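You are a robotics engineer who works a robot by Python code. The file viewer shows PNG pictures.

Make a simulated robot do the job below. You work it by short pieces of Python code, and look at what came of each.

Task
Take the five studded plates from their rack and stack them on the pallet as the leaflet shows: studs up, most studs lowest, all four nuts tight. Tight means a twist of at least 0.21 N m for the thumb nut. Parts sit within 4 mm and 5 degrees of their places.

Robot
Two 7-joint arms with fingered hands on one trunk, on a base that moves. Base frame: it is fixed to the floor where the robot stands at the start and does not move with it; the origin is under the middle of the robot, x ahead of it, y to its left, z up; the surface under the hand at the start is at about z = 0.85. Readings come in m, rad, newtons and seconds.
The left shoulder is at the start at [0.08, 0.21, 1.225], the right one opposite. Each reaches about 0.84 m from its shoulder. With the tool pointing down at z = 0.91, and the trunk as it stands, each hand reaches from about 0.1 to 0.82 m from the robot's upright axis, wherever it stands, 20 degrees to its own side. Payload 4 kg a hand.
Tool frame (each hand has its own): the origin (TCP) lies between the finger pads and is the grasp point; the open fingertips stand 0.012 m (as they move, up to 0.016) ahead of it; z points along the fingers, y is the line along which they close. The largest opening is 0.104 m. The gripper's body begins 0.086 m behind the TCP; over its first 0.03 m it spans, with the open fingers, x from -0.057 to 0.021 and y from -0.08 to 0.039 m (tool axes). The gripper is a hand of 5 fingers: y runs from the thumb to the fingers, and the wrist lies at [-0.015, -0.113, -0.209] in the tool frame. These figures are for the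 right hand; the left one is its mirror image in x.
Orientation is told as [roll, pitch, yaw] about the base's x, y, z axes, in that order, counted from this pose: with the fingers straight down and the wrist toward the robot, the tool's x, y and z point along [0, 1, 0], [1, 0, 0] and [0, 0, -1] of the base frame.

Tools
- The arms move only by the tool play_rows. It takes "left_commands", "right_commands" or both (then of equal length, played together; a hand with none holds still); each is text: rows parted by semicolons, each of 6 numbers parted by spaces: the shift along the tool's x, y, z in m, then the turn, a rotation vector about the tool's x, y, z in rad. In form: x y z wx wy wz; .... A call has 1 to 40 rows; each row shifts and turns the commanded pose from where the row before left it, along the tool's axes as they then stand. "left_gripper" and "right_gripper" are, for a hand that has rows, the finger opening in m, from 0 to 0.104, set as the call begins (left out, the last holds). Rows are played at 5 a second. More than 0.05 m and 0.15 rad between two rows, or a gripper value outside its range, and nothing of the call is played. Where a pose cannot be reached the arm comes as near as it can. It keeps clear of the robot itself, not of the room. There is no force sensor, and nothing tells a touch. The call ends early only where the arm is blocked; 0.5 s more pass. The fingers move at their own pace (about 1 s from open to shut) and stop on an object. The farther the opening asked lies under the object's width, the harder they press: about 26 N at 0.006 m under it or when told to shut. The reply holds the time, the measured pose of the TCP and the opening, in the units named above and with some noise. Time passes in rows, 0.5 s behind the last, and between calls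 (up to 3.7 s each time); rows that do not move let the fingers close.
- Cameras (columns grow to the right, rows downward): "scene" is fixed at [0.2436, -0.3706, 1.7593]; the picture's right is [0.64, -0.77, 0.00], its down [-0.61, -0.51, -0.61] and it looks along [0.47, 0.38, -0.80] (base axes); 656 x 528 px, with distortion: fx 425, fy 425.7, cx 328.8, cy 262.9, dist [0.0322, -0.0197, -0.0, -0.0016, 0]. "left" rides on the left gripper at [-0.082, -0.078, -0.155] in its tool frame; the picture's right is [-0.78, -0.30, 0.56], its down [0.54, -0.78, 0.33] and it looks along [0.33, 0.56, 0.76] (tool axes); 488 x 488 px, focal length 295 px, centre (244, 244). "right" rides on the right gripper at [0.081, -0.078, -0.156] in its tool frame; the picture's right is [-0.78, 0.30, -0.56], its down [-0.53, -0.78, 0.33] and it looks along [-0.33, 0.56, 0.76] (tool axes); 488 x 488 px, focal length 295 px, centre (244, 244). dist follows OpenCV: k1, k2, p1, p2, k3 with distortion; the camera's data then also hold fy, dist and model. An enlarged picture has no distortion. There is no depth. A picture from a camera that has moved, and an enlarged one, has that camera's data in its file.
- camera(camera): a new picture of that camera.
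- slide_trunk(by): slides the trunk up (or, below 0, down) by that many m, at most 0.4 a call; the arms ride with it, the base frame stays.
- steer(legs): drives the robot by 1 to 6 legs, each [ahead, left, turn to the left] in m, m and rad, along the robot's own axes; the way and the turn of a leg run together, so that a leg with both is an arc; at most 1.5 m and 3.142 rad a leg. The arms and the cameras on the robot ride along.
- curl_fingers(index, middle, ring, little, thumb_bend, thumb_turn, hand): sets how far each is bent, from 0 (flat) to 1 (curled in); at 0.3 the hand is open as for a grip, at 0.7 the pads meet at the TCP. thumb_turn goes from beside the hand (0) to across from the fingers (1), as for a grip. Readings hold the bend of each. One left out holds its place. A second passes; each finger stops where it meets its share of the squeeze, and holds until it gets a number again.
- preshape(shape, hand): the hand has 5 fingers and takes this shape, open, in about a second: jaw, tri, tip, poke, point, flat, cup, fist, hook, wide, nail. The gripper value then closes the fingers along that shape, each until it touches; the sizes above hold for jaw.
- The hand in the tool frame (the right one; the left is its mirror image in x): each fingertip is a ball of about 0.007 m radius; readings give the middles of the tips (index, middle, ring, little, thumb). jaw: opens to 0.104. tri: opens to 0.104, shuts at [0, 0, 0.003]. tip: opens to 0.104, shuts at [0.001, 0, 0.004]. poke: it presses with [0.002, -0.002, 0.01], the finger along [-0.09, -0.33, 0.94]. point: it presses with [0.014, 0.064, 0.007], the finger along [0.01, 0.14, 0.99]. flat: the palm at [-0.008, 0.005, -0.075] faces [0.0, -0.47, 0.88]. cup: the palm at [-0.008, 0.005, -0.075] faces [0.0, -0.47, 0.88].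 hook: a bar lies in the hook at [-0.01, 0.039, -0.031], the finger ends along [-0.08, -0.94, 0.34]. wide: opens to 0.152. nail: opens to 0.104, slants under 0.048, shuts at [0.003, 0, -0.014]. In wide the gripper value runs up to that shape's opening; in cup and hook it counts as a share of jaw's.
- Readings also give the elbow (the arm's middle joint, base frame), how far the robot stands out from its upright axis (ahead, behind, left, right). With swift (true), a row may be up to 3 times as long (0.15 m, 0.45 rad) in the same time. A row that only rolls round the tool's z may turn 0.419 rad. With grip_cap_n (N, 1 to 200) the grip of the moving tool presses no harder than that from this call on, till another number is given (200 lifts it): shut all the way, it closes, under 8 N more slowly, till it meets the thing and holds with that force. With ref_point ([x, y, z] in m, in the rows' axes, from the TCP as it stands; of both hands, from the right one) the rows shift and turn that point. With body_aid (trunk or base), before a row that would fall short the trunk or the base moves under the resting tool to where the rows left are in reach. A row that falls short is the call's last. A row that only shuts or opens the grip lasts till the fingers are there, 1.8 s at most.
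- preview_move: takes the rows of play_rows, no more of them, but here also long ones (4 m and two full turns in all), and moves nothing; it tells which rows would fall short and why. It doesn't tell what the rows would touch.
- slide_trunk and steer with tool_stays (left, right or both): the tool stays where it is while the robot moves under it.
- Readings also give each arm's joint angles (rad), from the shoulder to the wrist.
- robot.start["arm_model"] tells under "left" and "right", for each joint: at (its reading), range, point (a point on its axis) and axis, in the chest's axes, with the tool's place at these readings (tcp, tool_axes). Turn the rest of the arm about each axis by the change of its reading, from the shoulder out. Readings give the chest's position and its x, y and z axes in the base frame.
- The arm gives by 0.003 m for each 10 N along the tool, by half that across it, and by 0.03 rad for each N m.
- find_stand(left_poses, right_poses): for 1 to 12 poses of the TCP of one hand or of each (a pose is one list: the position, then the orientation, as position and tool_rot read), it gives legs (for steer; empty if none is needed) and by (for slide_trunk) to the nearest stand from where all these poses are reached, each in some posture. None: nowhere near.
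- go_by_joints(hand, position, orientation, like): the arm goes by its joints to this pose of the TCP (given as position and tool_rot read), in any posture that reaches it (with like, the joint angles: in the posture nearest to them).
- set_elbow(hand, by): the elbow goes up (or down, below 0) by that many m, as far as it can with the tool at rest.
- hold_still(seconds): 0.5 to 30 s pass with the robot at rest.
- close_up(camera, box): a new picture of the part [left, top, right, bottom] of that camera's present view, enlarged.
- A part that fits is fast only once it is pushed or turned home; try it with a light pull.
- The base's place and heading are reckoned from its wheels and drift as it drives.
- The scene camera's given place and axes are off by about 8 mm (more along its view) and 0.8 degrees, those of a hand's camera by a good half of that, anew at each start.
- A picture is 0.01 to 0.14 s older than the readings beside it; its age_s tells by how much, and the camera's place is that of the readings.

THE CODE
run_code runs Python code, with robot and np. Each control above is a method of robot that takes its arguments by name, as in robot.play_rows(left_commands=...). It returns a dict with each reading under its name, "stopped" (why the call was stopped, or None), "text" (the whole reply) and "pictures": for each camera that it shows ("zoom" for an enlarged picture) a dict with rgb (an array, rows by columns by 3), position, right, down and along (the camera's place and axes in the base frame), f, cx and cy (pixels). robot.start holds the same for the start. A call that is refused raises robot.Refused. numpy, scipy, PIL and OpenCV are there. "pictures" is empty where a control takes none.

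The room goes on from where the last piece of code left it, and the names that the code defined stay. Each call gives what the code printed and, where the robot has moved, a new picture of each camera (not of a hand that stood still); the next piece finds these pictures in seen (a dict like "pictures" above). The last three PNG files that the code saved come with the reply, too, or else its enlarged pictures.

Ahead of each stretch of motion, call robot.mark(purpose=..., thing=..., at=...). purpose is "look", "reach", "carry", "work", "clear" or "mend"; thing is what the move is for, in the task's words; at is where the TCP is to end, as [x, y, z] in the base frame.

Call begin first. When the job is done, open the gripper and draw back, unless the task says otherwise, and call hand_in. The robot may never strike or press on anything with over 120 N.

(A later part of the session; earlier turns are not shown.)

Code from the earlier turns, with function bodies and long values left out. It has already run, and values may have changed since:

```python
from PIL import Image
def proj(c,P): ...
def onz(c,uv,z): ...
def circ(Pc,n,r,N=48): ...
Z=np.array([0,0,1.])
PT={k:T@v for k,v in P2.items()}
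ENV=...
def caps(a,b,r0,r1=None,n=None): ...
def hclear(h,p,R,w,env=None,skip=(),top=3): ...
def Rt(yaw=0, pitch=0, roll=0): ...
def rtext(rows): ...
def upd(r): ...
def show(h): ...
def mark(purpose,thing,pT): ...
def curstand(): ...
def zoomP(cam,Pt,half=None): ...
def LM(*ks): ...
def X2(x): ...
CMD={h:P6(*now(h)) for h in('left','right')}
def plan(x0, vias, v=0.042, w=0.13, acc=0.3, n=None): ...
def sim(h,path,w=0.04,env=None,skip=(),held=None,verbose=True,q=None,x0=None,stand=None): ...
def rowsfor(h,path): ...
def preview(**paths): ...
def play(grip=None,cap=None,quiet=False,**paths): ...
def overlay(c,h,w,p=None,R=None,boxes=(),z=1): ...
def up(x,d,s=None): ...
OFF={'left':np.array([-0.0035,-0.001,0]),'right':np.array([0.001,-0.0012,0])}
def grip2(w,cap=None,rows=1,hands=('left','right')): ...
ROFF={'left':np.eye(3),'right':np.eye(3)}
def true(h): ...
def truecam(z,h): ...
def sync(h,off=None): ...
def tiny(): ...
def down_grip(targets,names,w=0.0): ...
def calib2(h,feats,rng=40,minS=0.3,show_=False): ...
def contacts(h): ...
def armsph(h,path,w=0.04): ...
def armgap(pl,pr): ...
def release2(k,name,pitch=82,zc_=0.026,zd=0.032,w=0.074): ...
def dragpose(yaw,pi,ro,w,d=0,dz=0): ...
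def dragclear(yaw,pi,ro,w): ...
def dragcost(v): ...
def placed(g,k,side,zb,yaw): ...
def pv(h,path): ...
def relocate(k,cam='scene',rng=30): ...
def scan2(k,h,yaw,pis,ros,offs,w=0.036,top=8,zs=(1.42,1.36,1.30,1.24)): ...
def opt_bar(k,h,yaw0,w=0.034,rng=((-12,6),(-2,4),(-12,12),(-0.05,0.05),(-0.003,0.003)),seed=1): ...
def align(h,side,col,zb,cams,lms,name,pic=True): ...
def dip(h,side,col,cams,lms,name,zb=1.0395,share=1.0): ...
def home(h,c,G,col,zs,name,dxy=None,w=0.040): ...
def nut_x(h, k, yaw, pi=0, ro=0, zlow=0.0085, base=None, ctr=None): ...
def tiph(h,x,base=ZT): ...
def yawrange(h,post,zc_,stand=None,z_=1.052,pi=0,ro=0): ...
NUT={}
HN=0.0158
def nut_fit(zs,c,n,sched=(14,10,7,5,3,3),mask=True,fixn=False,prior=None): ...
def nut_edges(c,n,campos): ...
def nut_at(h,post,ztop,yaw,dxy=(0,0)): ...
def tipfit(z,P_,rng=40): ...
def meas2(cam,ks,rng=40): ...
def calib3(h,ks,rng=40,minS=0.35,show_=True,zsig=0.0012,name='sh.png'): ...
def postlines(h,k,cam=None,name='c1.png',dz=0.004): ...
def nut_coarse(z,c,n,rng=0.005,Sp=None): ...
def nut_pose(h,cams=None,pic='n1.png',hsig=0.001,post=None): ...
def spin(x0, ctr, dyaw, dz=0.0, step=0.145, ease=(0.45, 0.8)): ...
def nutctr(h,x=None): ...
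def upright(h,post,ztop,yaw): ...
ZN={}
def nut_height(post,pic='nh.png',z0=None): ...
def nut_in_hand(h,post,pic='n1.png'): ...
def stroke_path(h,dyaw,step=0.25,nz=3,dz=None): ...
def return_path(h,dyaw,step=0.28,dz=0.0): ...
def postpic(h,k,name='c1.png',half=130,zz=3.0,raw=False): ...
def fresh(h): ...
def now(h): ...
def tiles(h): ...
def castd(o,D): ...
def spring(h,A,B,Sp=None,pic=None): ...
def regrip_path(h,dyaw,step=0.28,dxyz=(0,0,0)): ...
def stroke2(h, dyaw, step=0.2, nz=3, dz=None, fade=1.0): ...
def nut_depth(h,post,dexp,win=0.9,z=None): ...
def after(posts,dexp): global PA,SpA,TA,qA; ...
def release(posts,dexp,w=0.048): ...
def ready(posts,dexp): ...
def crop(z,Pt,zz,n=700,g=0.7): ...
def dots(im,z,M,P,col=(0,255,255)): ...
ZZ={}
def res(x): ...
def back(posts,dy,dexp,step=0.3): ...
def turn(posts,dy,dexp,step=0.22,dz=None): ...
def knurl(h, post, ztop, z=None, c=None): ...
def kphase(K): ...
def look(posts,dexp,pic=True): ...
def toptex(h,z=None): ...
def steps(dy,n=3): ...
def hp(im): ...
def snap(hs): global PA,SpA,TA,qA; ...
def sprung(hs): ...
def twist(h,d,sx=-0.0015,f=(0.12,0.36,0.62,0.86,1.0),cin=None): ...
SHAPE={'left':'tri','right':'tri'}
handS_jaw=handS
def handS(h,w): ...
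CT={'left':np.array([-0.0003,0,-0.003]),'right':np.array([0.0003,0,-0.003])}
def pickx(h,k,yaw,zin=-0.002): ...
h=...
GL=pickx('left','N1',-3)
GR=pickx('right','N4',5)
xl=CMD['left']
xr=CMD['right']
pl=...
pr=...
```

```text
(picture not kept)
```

```python
mark('clear','thumb nuts',up(CMD['right'],0.025))
play(left=plan(CMD['left'],[np.r_[xl[:2],1.072,xl[3]+3,0,0]]),right=plan(CMD['right'],[np.r_[xr[:2],1.071,xr[3]+3,0,0]]),quiet=True)
mark('reach','thumb nuts',up(GL,0.026))
r=upd(robot.preshape(shape='tri',hand='left')); print(r['left_fingertips'])
pl=plan(CMD['left'],[[0.61,0.335,1.105,-75,0,0],[0.518,0.378,1.05,-12,0,0],[0.517,0.382,0.95,-3,0,0],up(GL,0.026,0.6)],w=0.14)
pr=plan(CMD['right'],[[0.63,-0.06,1.09,-15,0,0],[0.738,-0.115,1.02,8,0,0],up(GR,0.026,0.6)],n=len(pl)-2)
sim('left',pl[:5],w=0.1); sim('left',pl,w=0.046); sim('right',pr,w=0.046)
if preview(left=pl,right=pr):
    play(left=pl,right=pr,grip={'left':0.046})
    for h,k in(('left','N1'),('right','N4')):
        fresh(h); calib2(h,LM(k)); print(h,true(h)[0].round(4))
    relocate('N1'); relocate('N4')
    Image.fromarray(np.hstack([overlay(truecam(zoomP(h,PT[k],half=70),h),None,0.046,boxes=[ENV[k]]) for h,k in(('left','N1'),('right','N4'))])).save('o.png')
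```

```text
["left joints allow a turn about the tool's z of: [1.571, -3.316]", "right joints allow a turn about the tool's z of: [0.349, -4.887]"]
[[-0.0083, 0.058, 0.0024], [0.0085, 0.0579, 0.0043], [0.0249, -0.0073, -0.051], [0.0359, -0.009, -0.0575], [-0.0002, -0.059, 0.0024]]
left 5 rows; ikerr 0.0002 margins [1.13, 1.39, 1.75, 1.0, 1.67, 0.15, 1.29] 
  q [0.74, 0.53, -0.77, 1.57, 1.06, -1.83, -1.3] elbow [0.45 0.52 1.18] 
   [(0.0338, 'nutFL', 'thumb', 1), (0.037, 'barL', 'index', 1), (0.0428, 'pl4', 'middle', 1), (0.0462, 'postFL', 'thumb', 1)]
left 23 rows; ikerr 0.0002 margins [0.76, 0.17, 1.75, 0.2, 1.67, 0.15, 1.29] 
  q [1.09, -0.76, -0.32, 1.73, 0.38, -0.52, -0.99] elbow [0.18 0.28 1.24] 
   [(0.0175, 'N1', 'index', 23), (0.0177, 'upR0', 'middle', 23), (0.0178, 'nutFL', 'thumb', 1), (0.0235, 'railR', 'middle', 23)]
right 21 rows; ikerr 0.0002 margins [0.79, 1.29, 1.05, 0.57, 1.85, 0.26, 1.85] 
  q [0.48, 0.74, -1.13, 0.61, 1.01, -0.49, -0.4] elbow [ 0.36 -0.11  1.22] 
   [(0.0159, 'nutNR', 'thumb', 1), (0.0173, 'N4', 'index', 21), (0.023, 'postNR', 'thumb', 2), (0.0282, 'table', 'middle', 21)]
preview: every row is in reach
["left joints allow a turn about the tool's z of: [0.0, -2.443]", "right joints allow a turn about the tool's z of: [0.0, 0.0]"]
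left t 478.1 [0.5316 0.3845 0.8905] [-3.15  0.34  0.  ] w 0.0465 q [1.26, -0.79, -0.33, 1.73, 0.45, -0.58, -1.2] elbow [0.21 0.26 1.25]
   err mm [1.  0.5 1.4] deg [ 0.02  0.34 -0.15]
right t 478.1 [ 0.7468 -0.1072  0.8901] [ 4.76  0.11 -0.23] w 0.0461 q [0.5, 0.73, -1.15, 0.63, 0.99, -0.49, -0.38] elbow [ 0.36 -0.11  1.22]
   err mm [-1.2 -3.8  1. ] deg [-0.24  0.09 -0.24]
left off [1.6 1.  0.2] [ 0. -0.  0.] {'N1': 0.0}
left [0.5332 0.3873 0.8883]
right off [ 0.2  0.8 -0. ] [ 0. -0. -0.] {'N4': 0.0}
right [ 0.7481 -0.1042  0.8908]
N1 [ 0.1 -0.   0. ] 0.54
N4 [-12.7   1.4   0. ] 0.33
at 478 s; pictures: scene, right, left, o.png
```

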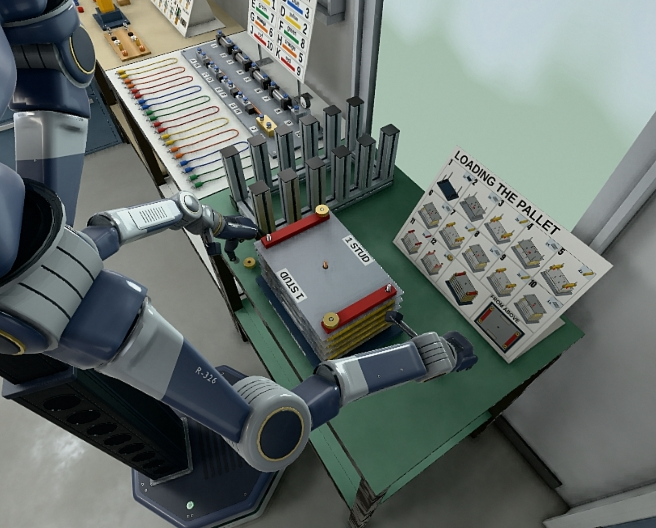

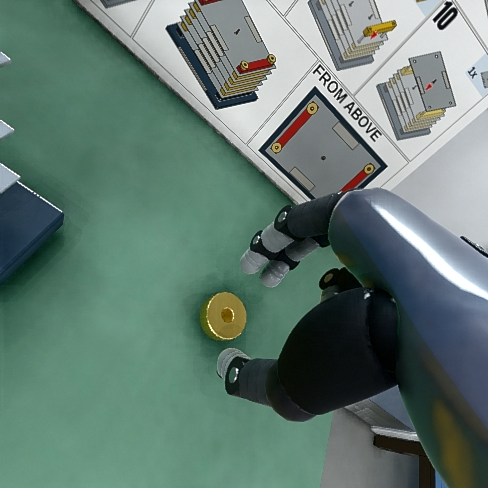

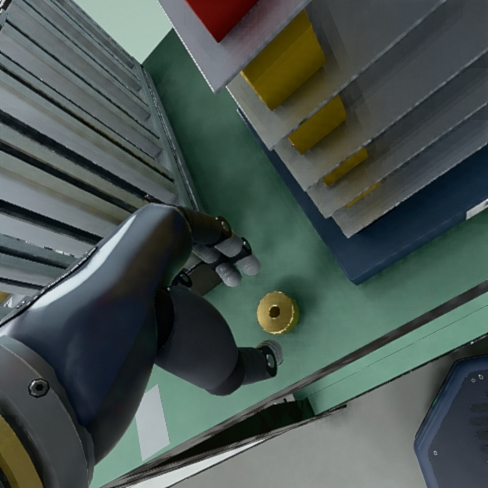

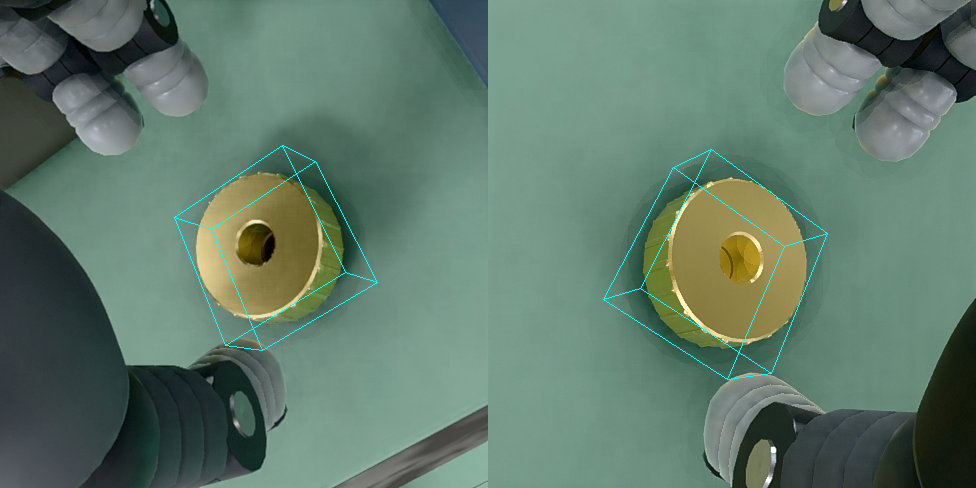

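```python
PT['tN1']=PT['N1'].copy(); PT['tN4']=PT['N4'].copy(); ZN['tN1']=ZN['tN4']=0.8651
nut_in_hand('left','tN1',pic='n1.png'); nut_in_hand('right','tN4',pic='n2.png')
for h in('left','right'): print(h,true(h)[0].round(4),CMD[h].round(4))
r=down_grip({'left':GL,'right':GR},'thumb nuts')
for h in('left','right'):
    fresh(h); NUT[h]=(np.r_[CT[h][:2],-0.002],np.array([0,0,-1.])); nut_pose(h,pic=h[0]+'n.png')
Image.fromarray(np.hstack([np.array(Image.open(f)) for f in('ln.png','rn.png')])).save('o.png'); tiny()
```

```text
left nut in hand [-3.7 -2.2 23.7] free fit dz -1.2 off [1.6 1.  0.6] [92]
right nut in hand [ 1.2  0.1 25.1] free fit dz 1.2 off [ 0.3  0.8 -0.6] [92]
left [0.5332 0.3873 0.8888] [ 0.5306  0.3841  0.8891 -3.      0.      0.    ]
right [ 0.7481 -0.1043  0.8902] [ 0.7481 -0.1035  0.8891  5.      0.      0.    ]
["left joints allow a turn about the tool's z of: [0.0, -2.443]", "right joints allow a turn about the tool's z of: [0.0, 0.0]"]
left t 481.0 [0.5281 0.3819 0.8639] [-3.09 -0.17  0.17] w 0.021 q [1.19, -0.75, -0.31, 1.63, 0.53, -0.49, -1.23] elbow [0.2  0.27 1.24]
   tips [[-0.009, 0.0149, 0.004], [0.0081, 0.0155, 0.0029], [0.0248, -0.0074, -0.0589], [0.0357, -0.0075, -0.0655], [0.0002, -0.0212, 0.0033]]
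right t 481.0 [ 0.7461 -0.1045  0.8644] [ 4.76  0.   -0.23] w 0.0208 q [0.4, 0.74, -1.08, 0.46, 1.15, -0.42, -0.56] elbow [ 0.37 -0.1   1.22]
   tips [[0.0074, 0.0178, 0.0039], [-0.0088, 0.0155, 0.0035], [-0.0253, -0.0068, -0.0613], [-0.0363, -0.0063, -0.0673], [0.0005, -0.017, 0.0032]]
left nut top [0.5276 0.3832 0.866 ] (hand cam [0. 0. 0.] ) tilt [ 1.5 -0.2] in hand [-0.1 -2.3 -2.4] [0.1 1.8]
right nut top [ 0.7473 -0.1038  0.8661] (hand cam [0. 0. 0.] ) tilt [1.7 0.4] in hand [ 1.1 -0.2 -3.7] [0.1 1.5]
at 481 s; pictures: scene, right, left, rn.png, o.png, none.png
```

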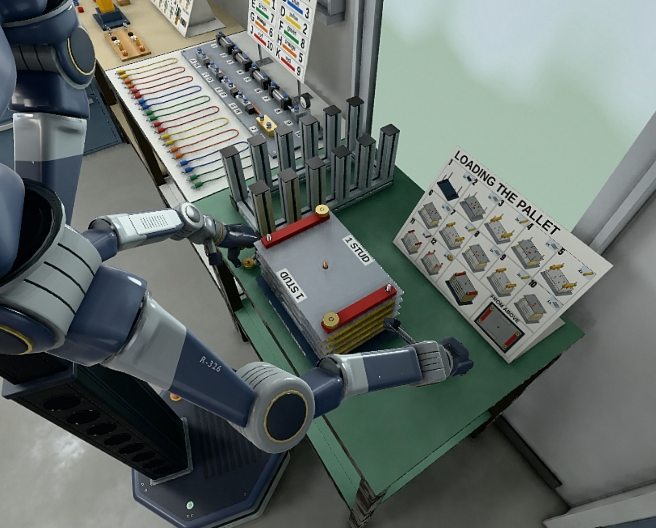

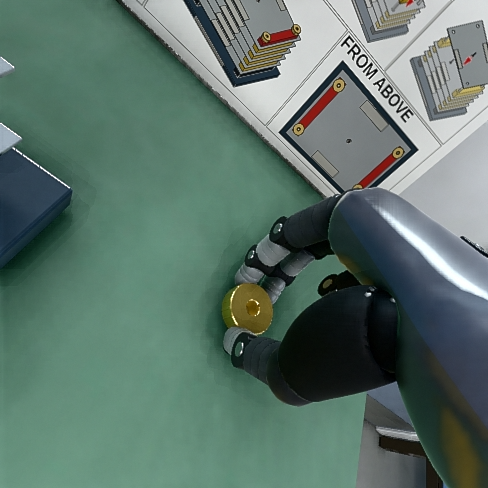

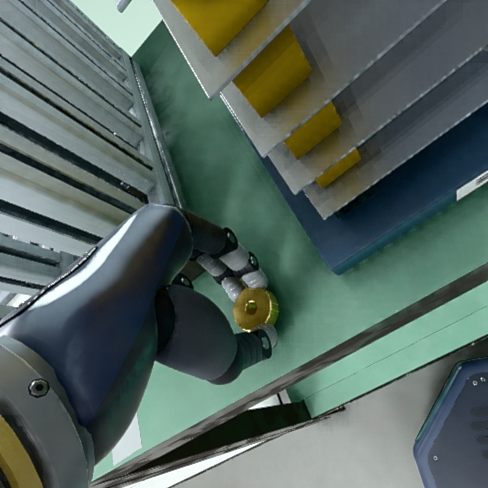

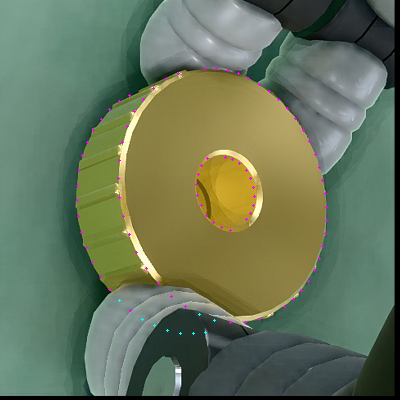

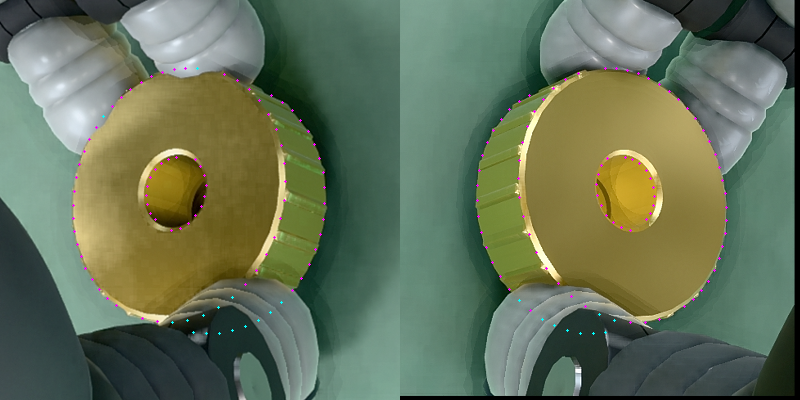

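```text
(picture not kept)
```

```python
for k in('N1','N4'): ENV.pop(k,None)
for h in('left','right'): NUT[h]=(NUT[h][0],np.array([0,0.015,-1.])/np.hypot(0.015,1)); sync(h)
def carry(yl,yr):
    HL=nut_at('left','NL',1.0462+HN+0.03,yl); HR=nut_at('right','FR',1.0462+HN+0.03,yr)
    xl,xr=CMD['left'],CMD['right']
    pl=plan(xl,[up(xl,0.02,0.5),[0.515,0.382,0.96,0,0,0],[0.513,0.372,1.075,15,0,0],[0.535,0.325,1.11,yl*0.6,0,0],np.r_[HL,0.7]],w=0.14)
    pr=plan(xr,[up(xr,0.02,0.5),[0.745,-0.105,0.97,15,0,0],[0.735,-0.075,1.075,50,0,0],[0.712,0.0,1.11,yr*0.8,0,0],np.r_[HR,0.7]],n=len(pl))
    return pl,pr,HL,HR
pl,pr,HL,HR=carry(120,120)
ql=sim('left',pl,w=0.025); qr=sim('right',pr,w=0.025); print(armgap(pl,pr))
sl=[up(HL,-0.04)]+spin(up(HL,-0.042),PT['NL'][:2],-270,step=0.145); sr=[up(HR,-0.04)]+spin(up(HR,-0.042),PT['FR'][:2],-255,step=0.145*255/270)
sim('left',sl,w=0.025,q=ql,x0=HL,skip=('postNL',)); sim('right',sr,w=0.025,q=qr,x0=HR,skip=('postFR',)); print(armgap(list(pl)+sl,list(pr)+sr)[len(pl):])
preview(left=pl,right=pr); preview(left=list(pl)+sl,right=list(pr)+sr); tiny()
```

```text
left 24 rows; ikerr 0.0002 margins [0.08, 0.0, 1.13, 0.22, 1.09, 0.23, 0.93] 
  q [1.79, -1.15, -1.44, 1.55, -1.72, -1.78, 2.08] elbow [0.31 0.17 1.33] 
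   [(0.0099, 'table', 'middle', 1), (0.0203, 'upR0', 'palm', 1), (0.0229, 'railR', 'middle', 1), (0.0282, 'railF', 'middle', 1)]
right 24 rows; ikerr 0.0002 margins [1.19, 0.97, 1.39, 0.43, 1.24, 0.28, 0.97] 
  q [0.14, 1.19, -1.16, 0.5, 1.62, -1.73, -2.03] elbow [ 0.48 -0.09  1.33] 
   [(0.007, 'table', 'middle', 1), (0.0316, 'pl4', 'cam', 1), (0.0333, 'postFR', 'thumb', 24), (0.0375, 'barR', 'cam', 1)]
[0.205, 0.193, 0.172, 0.139, 0.1, 0.131, 0.173, 0.182, 0.175, 0.164, 0.15, 0.137, 0.124, 0.114, 0.106, 0.099, 0.093, 0.089, 0.086, 0.085, 0.085, 0.085, 0.084, 0.084]
left 35 rows; ikerr 0.0002 margins [0.07, 0.02, 1.15, 0.4, 1.16, 0.0, 0.86] 
  q [0.7, 0.44, -1.02, 1.56, 1.04, -2.01, -1.78] elbow [0.44 0.51 1.17] 
   [(0.005, 'barL', 'middle', 15), (0.017, 'pl4', 'middle', 2), (0.019, 'sp3L', 'middle', 15), (0.047, 'pl3', 'middle', 2)]
right 35 rows; ikerr 0.0002 margins [1.18, 0.98, 1.29, 0.31, 1.24, 0.02, 0.43] 
  q [-0.36, 1.08, -0.45, 0.34, 0.06, -1.96, 2.57] elbow [0.48 0.05 1.29] 
   [(0.0037, 'barR', 'middle', 33), (0.0157, 'pl4', 'middle', 2), (0.0177, 'sp3R', 'middle', 33), (0.0457, 'pl3', 'middle', 2)]
[0.095, 0.099, 0.106, 0.114, 0.124, 0.135, 0.134, 0.137, 0.134, 0.115, 0.101, 0.091, 0.088, 0.091, 0.101, 0.116, 0.133, 0.135, 0.13, 0.129, 0.133, 0.14, 0.134, 0.128, 0.124, 0.116, 0.113, 0.114, 0.12, 0.124, 0.129, 0.132, 0.13, 0.127, 0.126]
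preview: left hand would fall short: row 6, 7, 8, 9, 10, 11, 12, 13, 14, 15, 16, 17, 18, 19, 20, 21, 22, 23 (row 6: the arm would meet the robot's body; short by 0.025 m and 0.052 rad; another posture of the arm reaches the last pose; with body_aid the robot looks for 
preview: left hand would fall short: row 4, 5, 6, 7, 8, 9, 10, 11, 12, 13, 14, 15, 16, 17, 18, 19, 20, 21, 22 (row 4: the arm would meet the robot's body; short by 0.06 m and 0.175 rad; another posture of the arm reaches the last pose; with body_aid the robot looks for
at 481 s; pictures: scene, none.png
```

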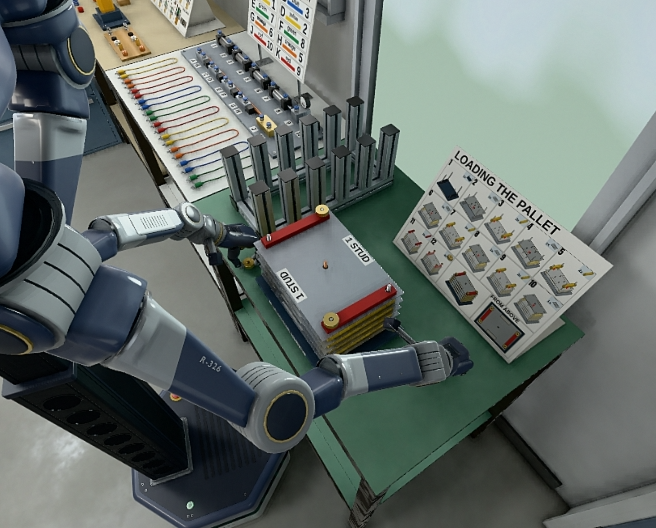

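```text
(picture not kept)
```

```python
def pvs(h,path,tag=''):
    path=list(path); k=int(np.ceil(len(path)/40)); pa=path[::-1][::k][::-1]
    r=robot.preview_move(**{h+'_commands':rtext(rowsfor(h,pa))}); s=' | '.join(l for l in r['text'].split('\n') if 'fingertips' not in l)
    import re; m=re.search(r'\(row (\d+)',s); print(tag,len(pa),(np.round(pa[int(m.group(1))-1],3).tolist() if m else ''),re.sub(r'row ([\d, ]{20})[\d, ]+',r'row \1..',s)[:330]); return 'fall short' not in s
xl=CMD['left']
for ya,yb,yl in((-12,-30,-30),(-12,-30,60),(-12,-30,120),(-30,-60,-60),(-12,-20,0)):
    HL=nut_at('left','NL',1.0462+HN+0.03,yl)
    pa=plan(xl,[up(xl,0.02,0.5),[0.517,0.382,0.95,-3,0,0],[0.518,0.378,1.05,ya,0,0],[0.545,0.345,1.1,yb,0,0],np.r_[HL,0.7]],w=0.14); pvs('left',pa,(ya,yb,yl))
pvs('right',pr,'right carry'); pvs('right',list(pr)+sr,'right stroke'); tiny()
```

```text
(-12, -30, -30) 12  every row is in reach
(-12, -30, 60) 26 [0.559, 0.304, 1.098, -6.711, -0.325, 0.0] left hand would fall short: row 13, 14, 15, 16, 17, ..(row 13: the arm would meet the robot's body; short by 0.003 m and 0.105 rad; another posture of the arm reaches the last pose; with body_aid the robot looks for a place from which the rows are in reach)
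(-12, -30, 120) 37 [0.556, 0.306, 1.099, -7.275, -0.226, 0.0] left hand would fall short: row 13, 14, 15, 16, 17, ..(row 13: the arm would meet the robot's body; short by 0.003 m and 0.105 rad; another posture of the arm reaches the last pose; with body_aid the robot looks for a place from which the rows are in reach)
(-30, -60, -60) 15  every row is in reach
(-12, -20, 0) 13 [0.562, 0.299, 1.093, -5.023, -0.677, 0.0] left hand would fall short: row 11, 12 (row 11: the arm would meet the robot's body; short by 0.01 m and 0.087 rad; another posture of the arm reaches the last pose; with body_aid the robot looks for a place from which the rows are in reach)
right carry 24  every row is in reach
right stroke 30  every row is in reach
at 481 s; pictures: scene, none.png
```

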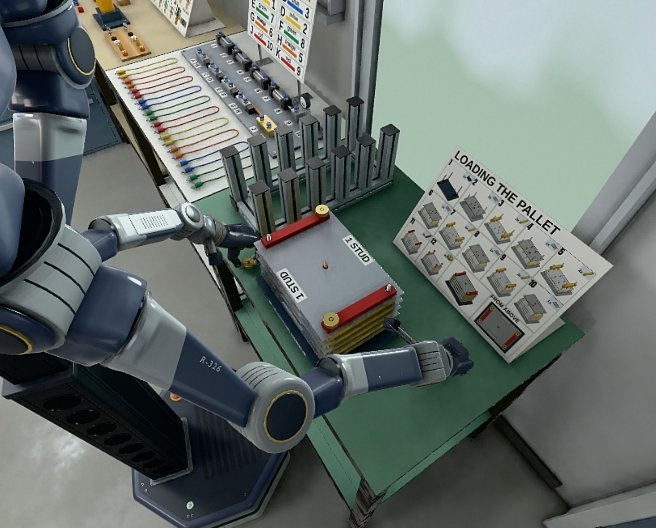

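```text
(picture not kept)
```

```python
def carryL(yl):
    HL=nut_at('left','NL',1.0462+HN+0.03,yl)
    return plan(xl,[up(xl,0.02,0.5),[0.517,0.382,0.95,-3,0,0],[0.518,0.378,1.05,-12,0,0],[0.543,0.345,1.1,min(yl,-20),0,0],np.r_[HL,0.7]],w=0.14),HL
def arc(h,post,y0,y1,z=1.046,st_=15): return [np.r_[PT[post][:2],z,y,0,0] for y in np.linspace(y0,y1,int(np.ceil(abs(y1-y0)/st_))+1)]
for yl,y1,y2,y3 in((-20,-170,100,None),(-20,-190,100,None),(-20,-150,120,None),(-20,-170,100,-170),(-20,-170,150,None),(-12,-170,60,None)):
    pa,HL=carryL(yl); pa=list(pa[1::2])+arc('left','NL',yl,y1,st_=22)+arc('left','NL',y1,y2,st_=22)[1:]+(arc('left','NL',y2,y3,st_=27)[1:] if y3 else [])
    try: pvs('left',pa,(yl,y1,y2,y3))
    except Exception as e: print(e)
tiny()
```

```text
(-20, -170, 100, None) 27  every row is in reach
(-20, -190, 100, None) 29  every row is in reach
(-20, -150, 120, None) 26  every row is in reach
(-20, -170, 100, -170) 37  every row is in reach
(-20, -170, 150, None) 29 [0.56, 0.292, 1.046, 150.0, 0.0, 0.0] left hand would fall short: row 29 (row 29: joint 1, 6 at its end (1 is at the shoulder); short by 0.001 m and 0.297 rad; another posture of the arm reaches the last pose; with body_aid the robot looks for a place from which the rows are in reach)
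(-12, -170, 60, None) 26 [0.563, 0.291, 1.09, -12.0, -0.859, 0.0] left hand would fall short: row 6 (row 6: the arm would meet the robot's body; short by 0.018 m and 0.052 rad; another posture of the arm reaches the last pose; with body_aid the robot looks for a place from which the rows are in reach)
at 481 s; pictures: scene, none.png
```

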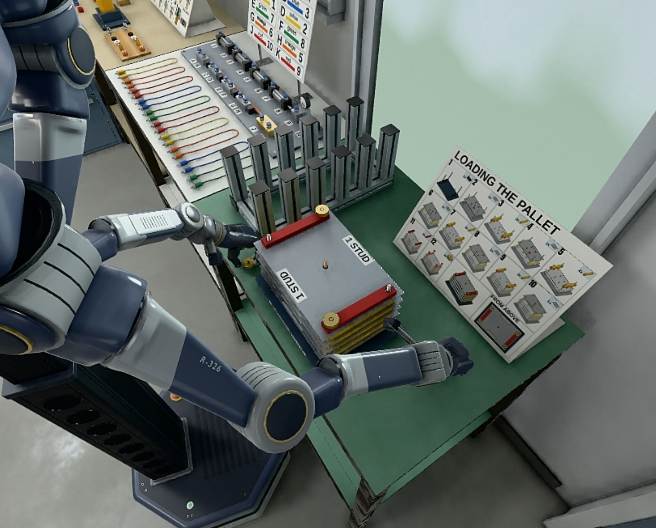

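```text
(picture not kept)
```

```python
pl,HL=carryL(-30)
HR=nut_at('right','FR',1.0462+HN+0.03,115); xr=CMD['right']
pr=plan(xr,[up(xr,0.02,0.5),[0.745,-0.105,0.97,15,0,0],[0.735,-0.075,1.075,50,0,0],[0.712,0.0,1.108,92,0,0],np.r_[HR,0.7]],w=0.14)
pl=plan(xl,[up(xl,0.02,0.5),[0.517,0.382,0.95,-3,0,0],[0.518,0.378,1.05,-14,0,0],[0.543,0.345,1.1,-28,0,0],np.r_[HL,0.7]],w=0.14,n=len(pr)-4)
sim('left',pl,w=0.025); sim('right',pr,w=0.025); print(min(armgap(pl,pr)))
if preview(left=pl,right=pr):
    mark('carry','thumb nuts',HR); play(left=pl,right=pr)
    ims=[]
    for h,k in(('left','NL'),('right','FR')):
        fresh(h); OFF[h]=np.zeros(3); ROFF[h]=np.eye(3); calib3(h,(k,),name='sh.png'); nut_pose(h,(h,'scene'),pic=h[0]+'n.png',post=k); postpic(h,k,name=h[0]+'p.png')
    Image.fromarray(np.hstack([np.array(Image.open(f)) for f in('ln.png','rn.png')])).save('o.png'); Image.fromarray(np.hstack([np.array(Image.open(f)) for f in('lp.png','rp.png')])).save('o2.png'); tiny()
```

```text
left 16 rows; ikerr 0.0002 margins [0.61, 0.14, 1.65, 0.16, 2.35, 0.67, 1.78] 
  q [1.25, -0.88, -0.91, 2.27, -0.14, -1.2, -0.95] elbow [0.19 0.25 1.27] 
   [(0.0065, 'table', 'middle', 1), (0.0203, 'upR0', 'palm', 1), (0.0219, 'railR', 'middle', 1), (0.0274, 'railF', 'middle', 1)]
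right 20 rows; ikerr 0.0002 margins [1.19, 1.0, 1.39, 0.44, 1.24, 0.32, 1.07] 
  q [0.19, 1.17, -1.15, 0.57, 1.63, -1.69, -1.93] elbow [ 0.47 -0.1   1.32] 
   [(0.008, 'table', 'middle', 1), (0.0319, 'pl4', 'cam', 1), (0.0333, 'postFR', 'thumb', 20), (0.0376, 'barR', 'cam', 1)]
0.141
preview: every row is in reach
["left joints allow a turn about the tool's z of: [1.047, 0.0]", "right joints allow a turn about the tool's z of: [3.491, -0.873]"]
left t 485.4 [0.5625 0.2894 1.0926] [-29.85  -1.03  -0.29] w 0.0188 q [1.28, -0.93, -0.91, 2.29, -0.13, -1.2, -1.0] elbow [0.19 0.24 1.28]
   err mm [ 0.1 -1.2  2.9] deg [-0.33 -0.01  0.15]
right t 485.4 [0.6997 0.0411 1.0901] [114.76  -0.92  -0.29] w 0.0202 q [0.22, 1.15, -1.14, 0.64, 1.61, -1.69, -1.9] elbow [ 0.46 -0.1   1.32]
   err mm [-1.6 -1.1  1.8] deg [ 0.17 -0.24 -0.24]
left off [1.6 1.4 0.2] [ 0. -0. -0.] {'NL': 0.0}
   scene (array([ 2., -0.]), 0.53)
left nut top [0.5624 0.2917 1.0922] (hand cam [-0.6 -0.   0.4] ) tilt [ 0.6 -1.2] in hand [-0.9 -1.6 -2.4] [-1.   2.1]
   hole bottom - tip [ 1.9  0.4 30.3]
right off [0.3 0.3 0. ] [ 0. -0.  0.] {'FR': 0.0}
   scene None
right nut top [0.6987 0.0431 1.0935] (hand cam [0. 0. 0.] ) tilt [-0.1  0.7] in hand [ 0.5 -0.2 -3.6] [-0.5  1.4]
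   hole bottom - tip [-1.6  1.4 31.5]
at 485 s; pictures: scene, right, left, o.png, o2.png, none.png
```

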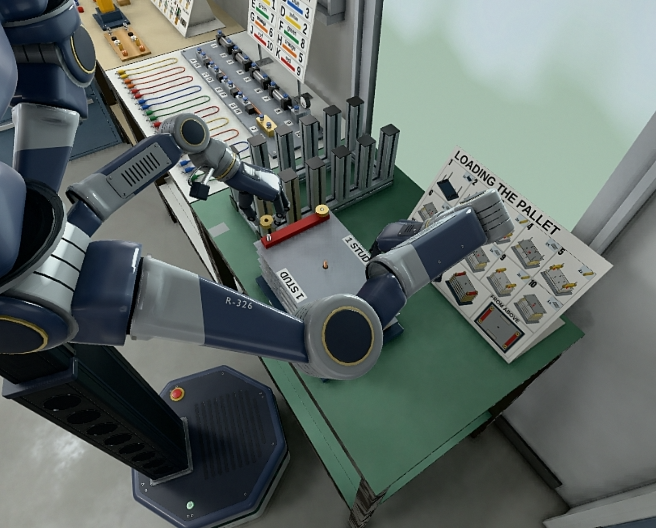

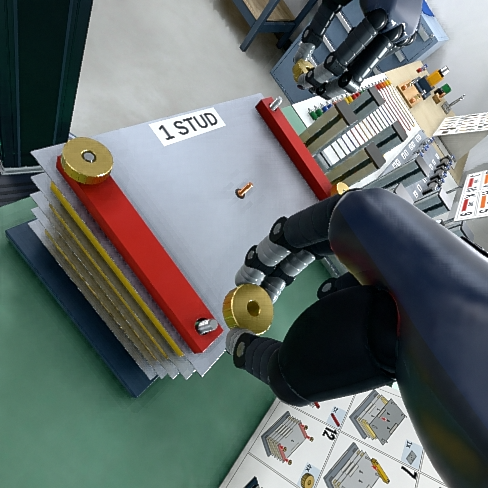

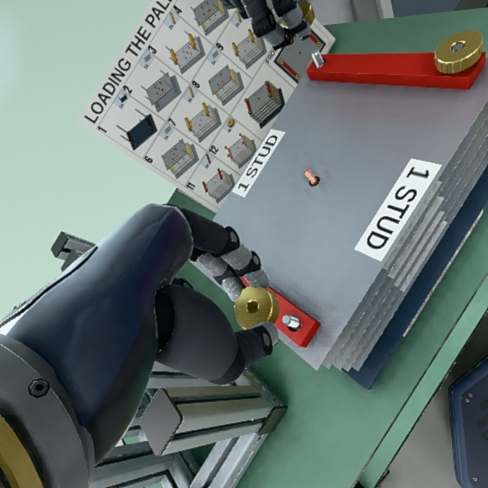

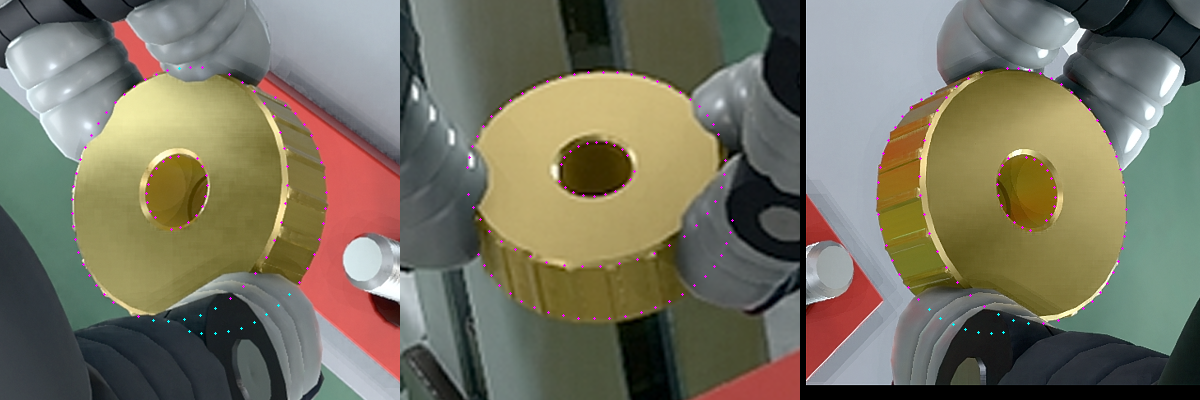

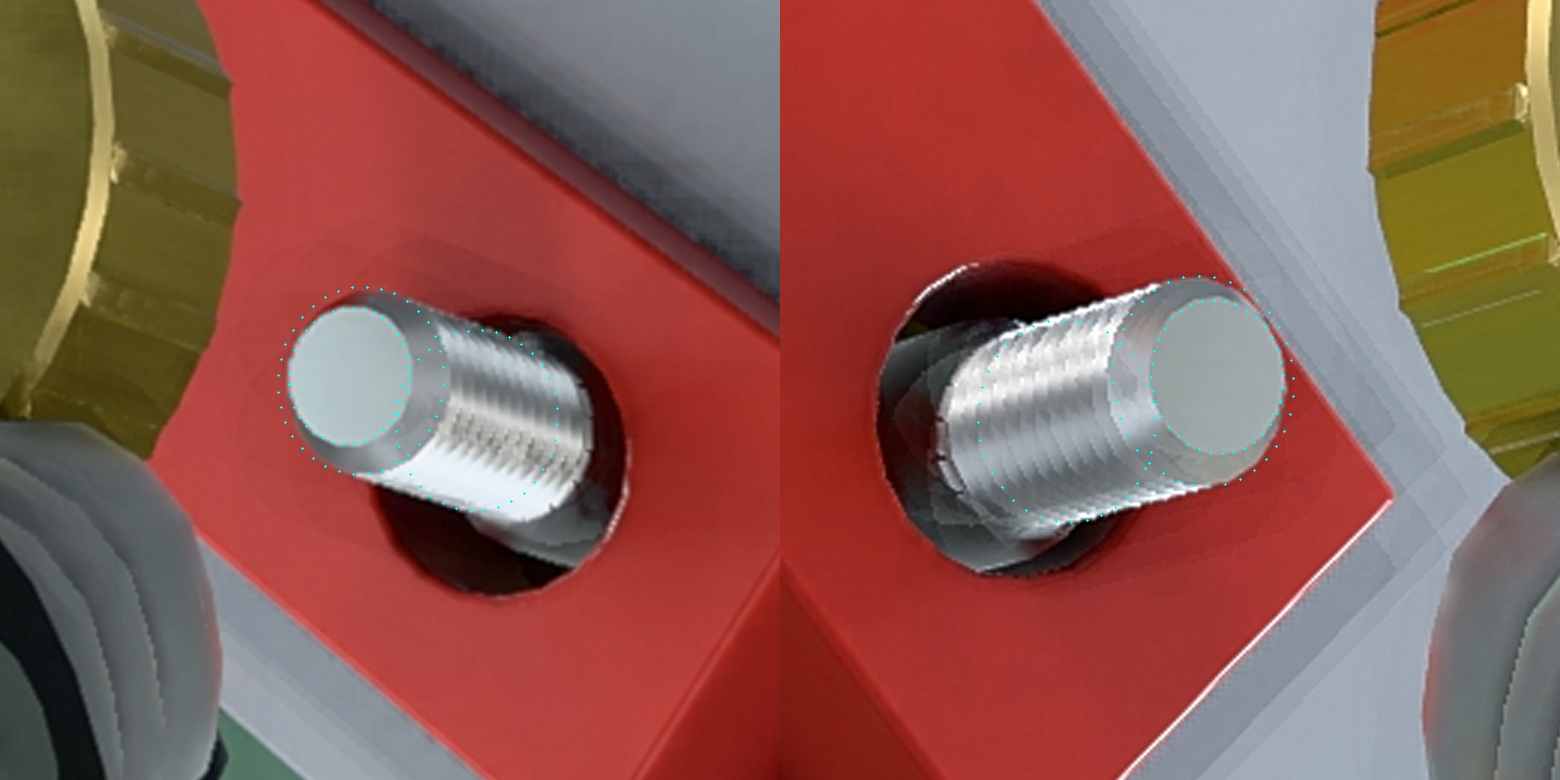

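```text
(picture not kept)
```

```python
for h in('left','right'): calib3(h,('NL','FR'),name='sh.png'); print(h,true(h)[0].round(4),CMD[h][:3].round(4))
nut_pose('left',('left','scene','right'),pic='ln.png',post='NL'); nut_pose('right',('right','left'),pic='rn.png',post='FR')
```

```text
left off [1.2 1.3 0.9] [-0.02 -0.01 -0.11] {'NL': 0.1, 'FR': 0.1}
left [0.564  0.2916 1.0905] [0.5624 0.2906 1.0897]
right off [ 0.4  0.6 -0.5] [-0.01 -0.01 -0.14] {'NL': 0.1, 'FR': 0.1}
right [0.6993 0.0439 1.0893] [0.7013 0.0422 1.0883]
   scene (array([2.9, 0.9]), 0.54)
   right (array([-0.9,  8.1]), 0.34)
left nut top [0.5624 0.2915 1.0923] (hand cam [-0.9  0.1  0.9] ) tilt [ 0.5 -1.2] in hand [-0.8 -1.3 -1.8] [-1.1  2. ]
   hole bottom - tip [ 1.9  0.2 30.5]
   left (array([-2., 13.]), 0.48)
right nut top [0.6993 0.0444 1.0916] (hand cam [-0.4 -1.   1.3] ) tilt [-0.1  0.7] in hand [-0.3  0.5 -2.3] [-0.5  1.4]
   hole bottom - tip [-1.1  2.8 29.6]
at 485 s; pictures: sh.png, ln.png, rn.png
```

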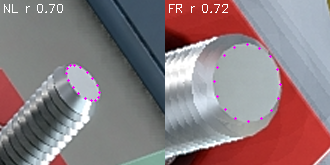

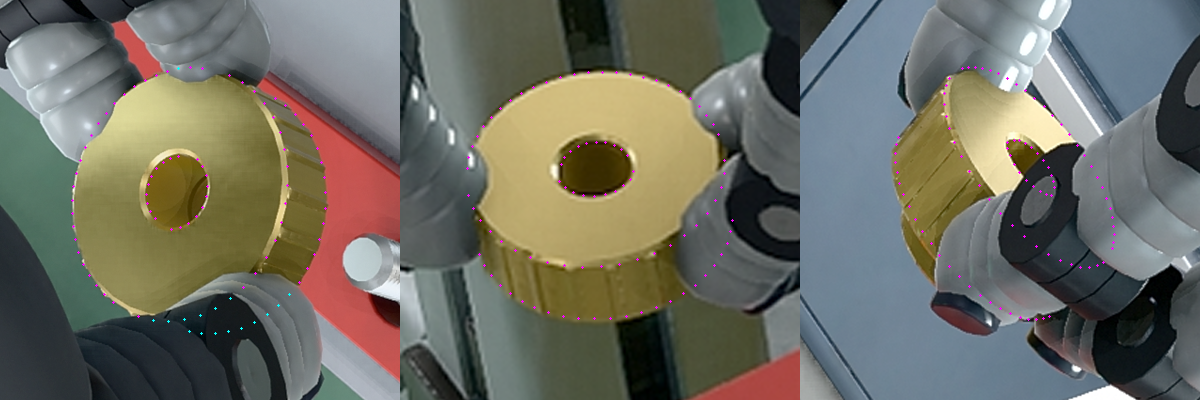

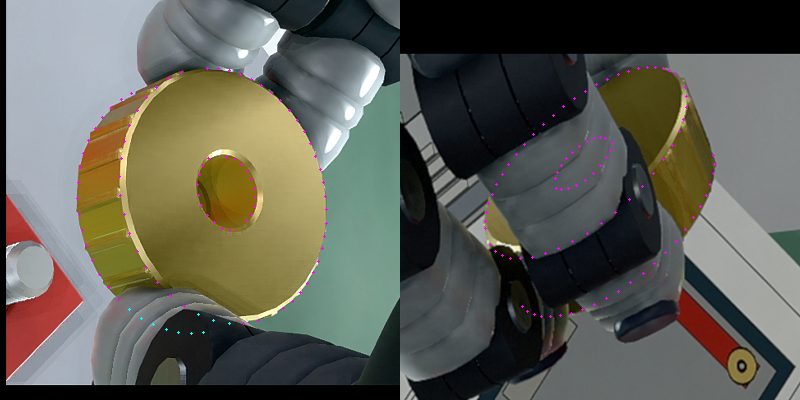

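```python
NUT['right']=(np.array([-0.0001,0.0003,-0.0026]),np.array([-0.004,0.018,-1.])/np.linalg.norm([-0.004,0.018,-1.]))
NUT['left']=(NUT['left'][0],np.array([-0.012,0.024,-1.])/np.linalg.norm([-0.012,0.024,-1.])); KEEP=dict(NUT)
P={}
for h,k,y in(('left','NL',-30),('right','FR',115)):
    sync(h); x1=nut_at(h,k,1.0462+HN+0.003,y); P[h]=plan(CMD[h],[up(x1,0.012,0.4),np.r_[x1,0.25]]); print(h,x1.round(4))
mark('carry','thumb nuts',x1); play(**P)
for h,k in(('left','NL'),('right','FR')):
    fresh(h); nut_pose(h,(h,'scene'),pic=h[0]+'n.png',post=k); z,M=postpic(h,k,name=h[0]+'p.png',half=180,zz=2.2); ZZ[h]=(z,M)
    im=np.array(Image.open(h[0]+'p.png')); dots(im,z,M,circ(np.r_[PT[k][:2],1.0305],Z,0.004,36),(0,255,0)); Image.fromarray(im).save(h[0]+'p.png')
Image.fromarray(np.hstack([np.array(Image.open(f)) for f in('ln.png','rn.png')])).save('o.png'); Image.fromarray(np.hstack([np.array(Image.open(f)) for f in('lp.png','rp.png')])).save('o2.png'); tiny()
```

```text
left [  0.5619   0.2917   1.0632 -30.      -1.3748  -0.6873]
right [  0.7004   0.0412   1.0624 115.      -1.0312  -0.2291]
["left joints allow a turn about the tool's z of: [4.363, 0.0]", "right joints allow a turn about the tool's z of: [4.712, -0.524]"]
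left t 486.6 [0.5595 0.29   1.0649] [-29.98  -1.32  -0.69] w 0.0188 q [1.29, -0.95, -0.8, 2.22, -0.03, -1.12, -1.11] elbow [0.19 0.23 1.29]
   err mm [-2.4 -1.7  1.7] deg [0.03 0.05 0.02]
right t 486.6 [0.7003 0.0376 1.0609] [115.33  -0.86  -0.29] w 0.0202 q [0.18, 1.13, -1.14, 0.53, 1.6, -1.66, -1.99] elbow [ 0.46 -0.09  1.31]
   err mm [-0.1 -3.6 -1.5] deg [-0.13 -0.12  0.33]
   scene (array([4.3, 2.3]), 0.53)
left nut top [0.5596 0.2927 1.0649] (hand cam [-1.2  0.2  1.6] ) tilt [ 0.5 -0.4] in hand [-0.9 -1.  -1.2] [-0.7  2.1]
   hole bottom - tip [-0.9  1.1  3.1]
   scene None
right nut top [0.7016 0.0386 1.0655] (hand cam [0. 0. 0.] ) tilt [-0.2  0.9] in hand [ 0.3 -0.1 -3.4] [-0.4  1.6]
   hole bottom - tip [ 1.3 -3.1  3.5]
at 487 s; pictures: scene, right, left, o.png, o2.png, none.png
```

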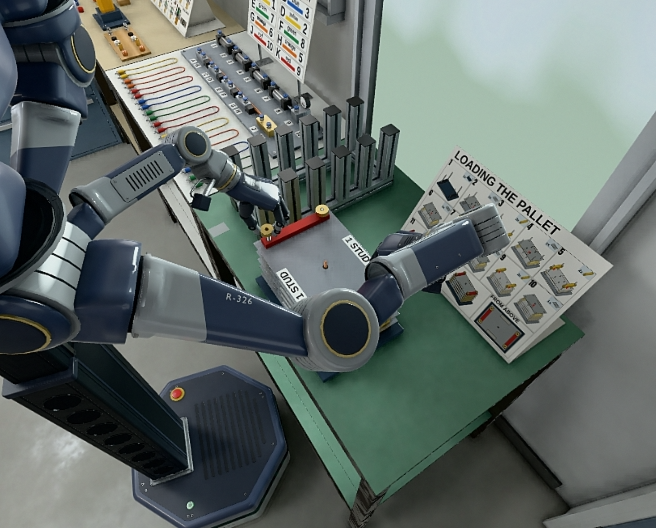

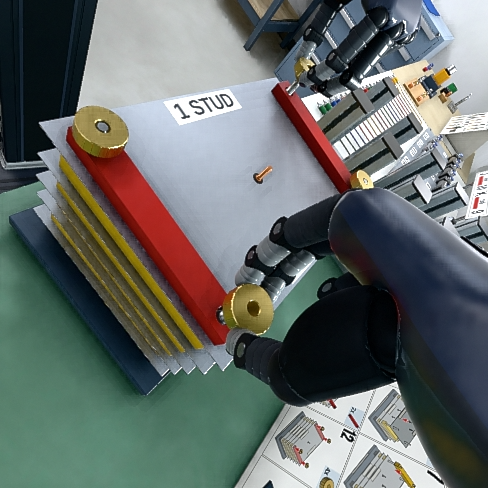

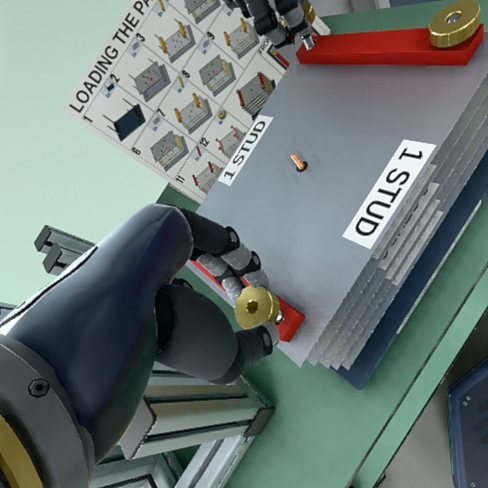

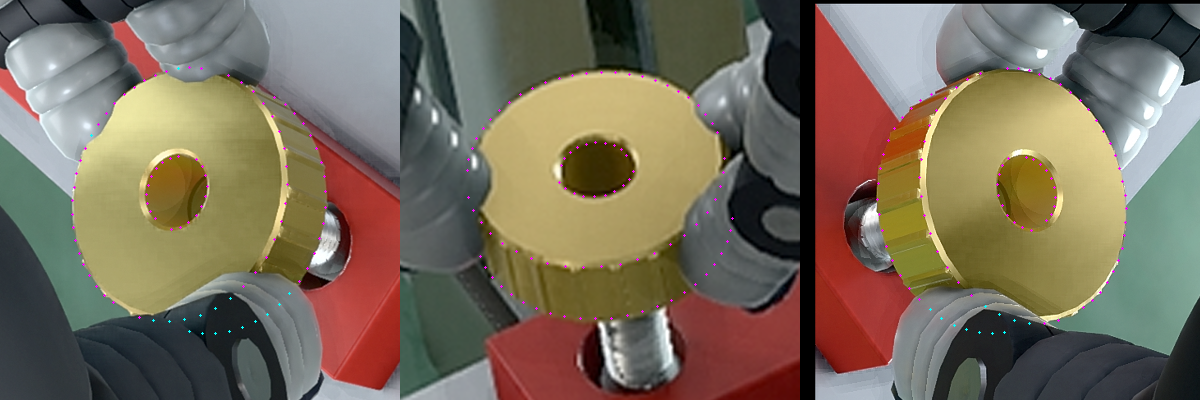

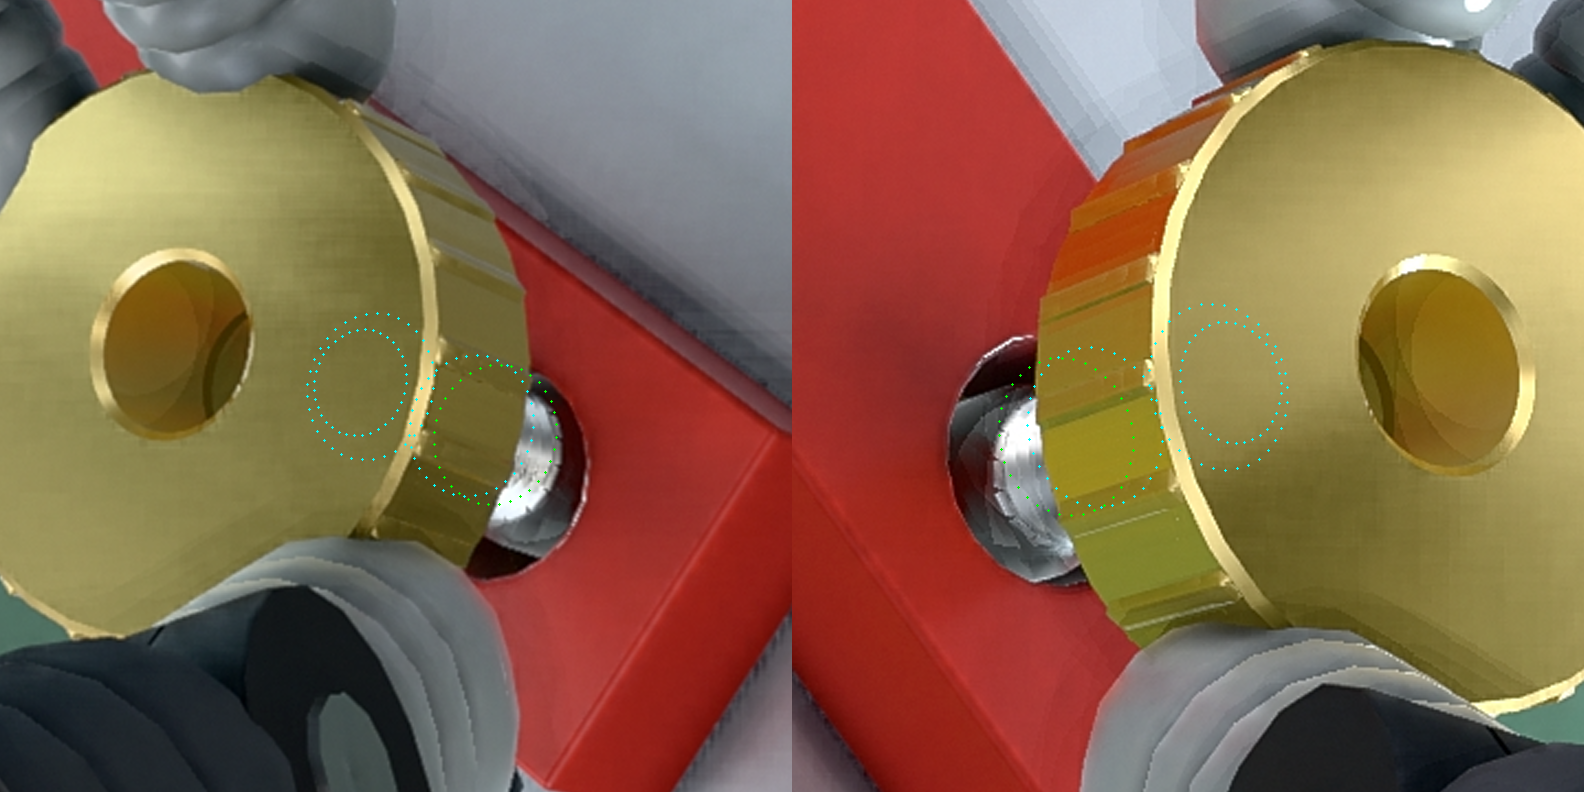

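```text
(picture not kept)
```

```python
for h,k,d in(('left','NL',(4,19)),('right','FR',(-3,30))):
    z,M=ZZ[h]; Pt=np.r_[PT[k][:2],1.030]; uv=proj(z,Pt)+np.array(d)/2.2; OFF[h]=OFF[h]+Pt-np.ravel(onz(z,uv,1.030)); print(h,OFF[h]*1000,(true(h)[0]-CMD[h][:3])*1000)
    NUT[h]=KEEP[h]; p,R=true(h); print('   by kept in-hand',((p+R@(NUT[h][0]-NUT[h][1]*HN)-PT[k])*1000).round(1))
for h,o in(('left','FR'),('right','NL')):
    m=meas2(h,(o,),40); print(h,o,{k:(round(v['s'],2),((np.ravel(onz(truecam(v['c'],h),v['uv'],PT[k][2]))-PT[k])*1000).round(1)) for k,v in m.items()})
nut_pose('left',('left','scene'),pic='ln.png',post='NL'); nut_pose('right',('right','left'),pic='rn.png',post='FR')
z=truecam(zoomP('left',PT['FR']),'left'); im,M=crop(z,PT['FR']+[0,0,0.003],3.5,700); dots(im,z,M,circ(PT['FR'],Z,0.0029,24)); dots(im,z,M,circ(np.r_[PT['FR'][:2],1.03],Z,0.004,24)); Image.fromarray(im).save('o.png')
```

```text
left [2.0863 0.5476 0.8628] [-0.1041  0.4934  0.5793]
   by kept in-hand [-0.1  0.5  3.7]
right [-0.5676  1.7609 -0.5463] [ 0.443  -1.1996 -0.2898]
   by kept in-hand [ 0.5 -1.3  2.7]
left FR {}
right NL {'NL': (np.float64(0.57), array([  6. , -21.4,   0. ]))}
   scene (array([2.3, 1.3]), 0.53)
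left nut top [0.5598 0.2921 1.0657] (hand cam [-0.6  0.1  0.8] ) tilt [ 0.4 -0.1] in hand [-1.1 -1.6 -2. ] [-0.5  1.8]
   hole bottom - tip [-0.6  0.4  3.9]
   left (array([-4.6, 11.4]), 0.49)
right nut top [0.7013 0.0408 1.0645] (hand cam [-0.7 -1.1  0.9] ) tilt [0.2 0.7] in hand [-0.7  0.6 -2.4] [-0.7  1.3]
   hole bottom - tip [ 0.8 -0.8  2.5]
at 487 s; pictures: ln.png, rn.png, o.png
```

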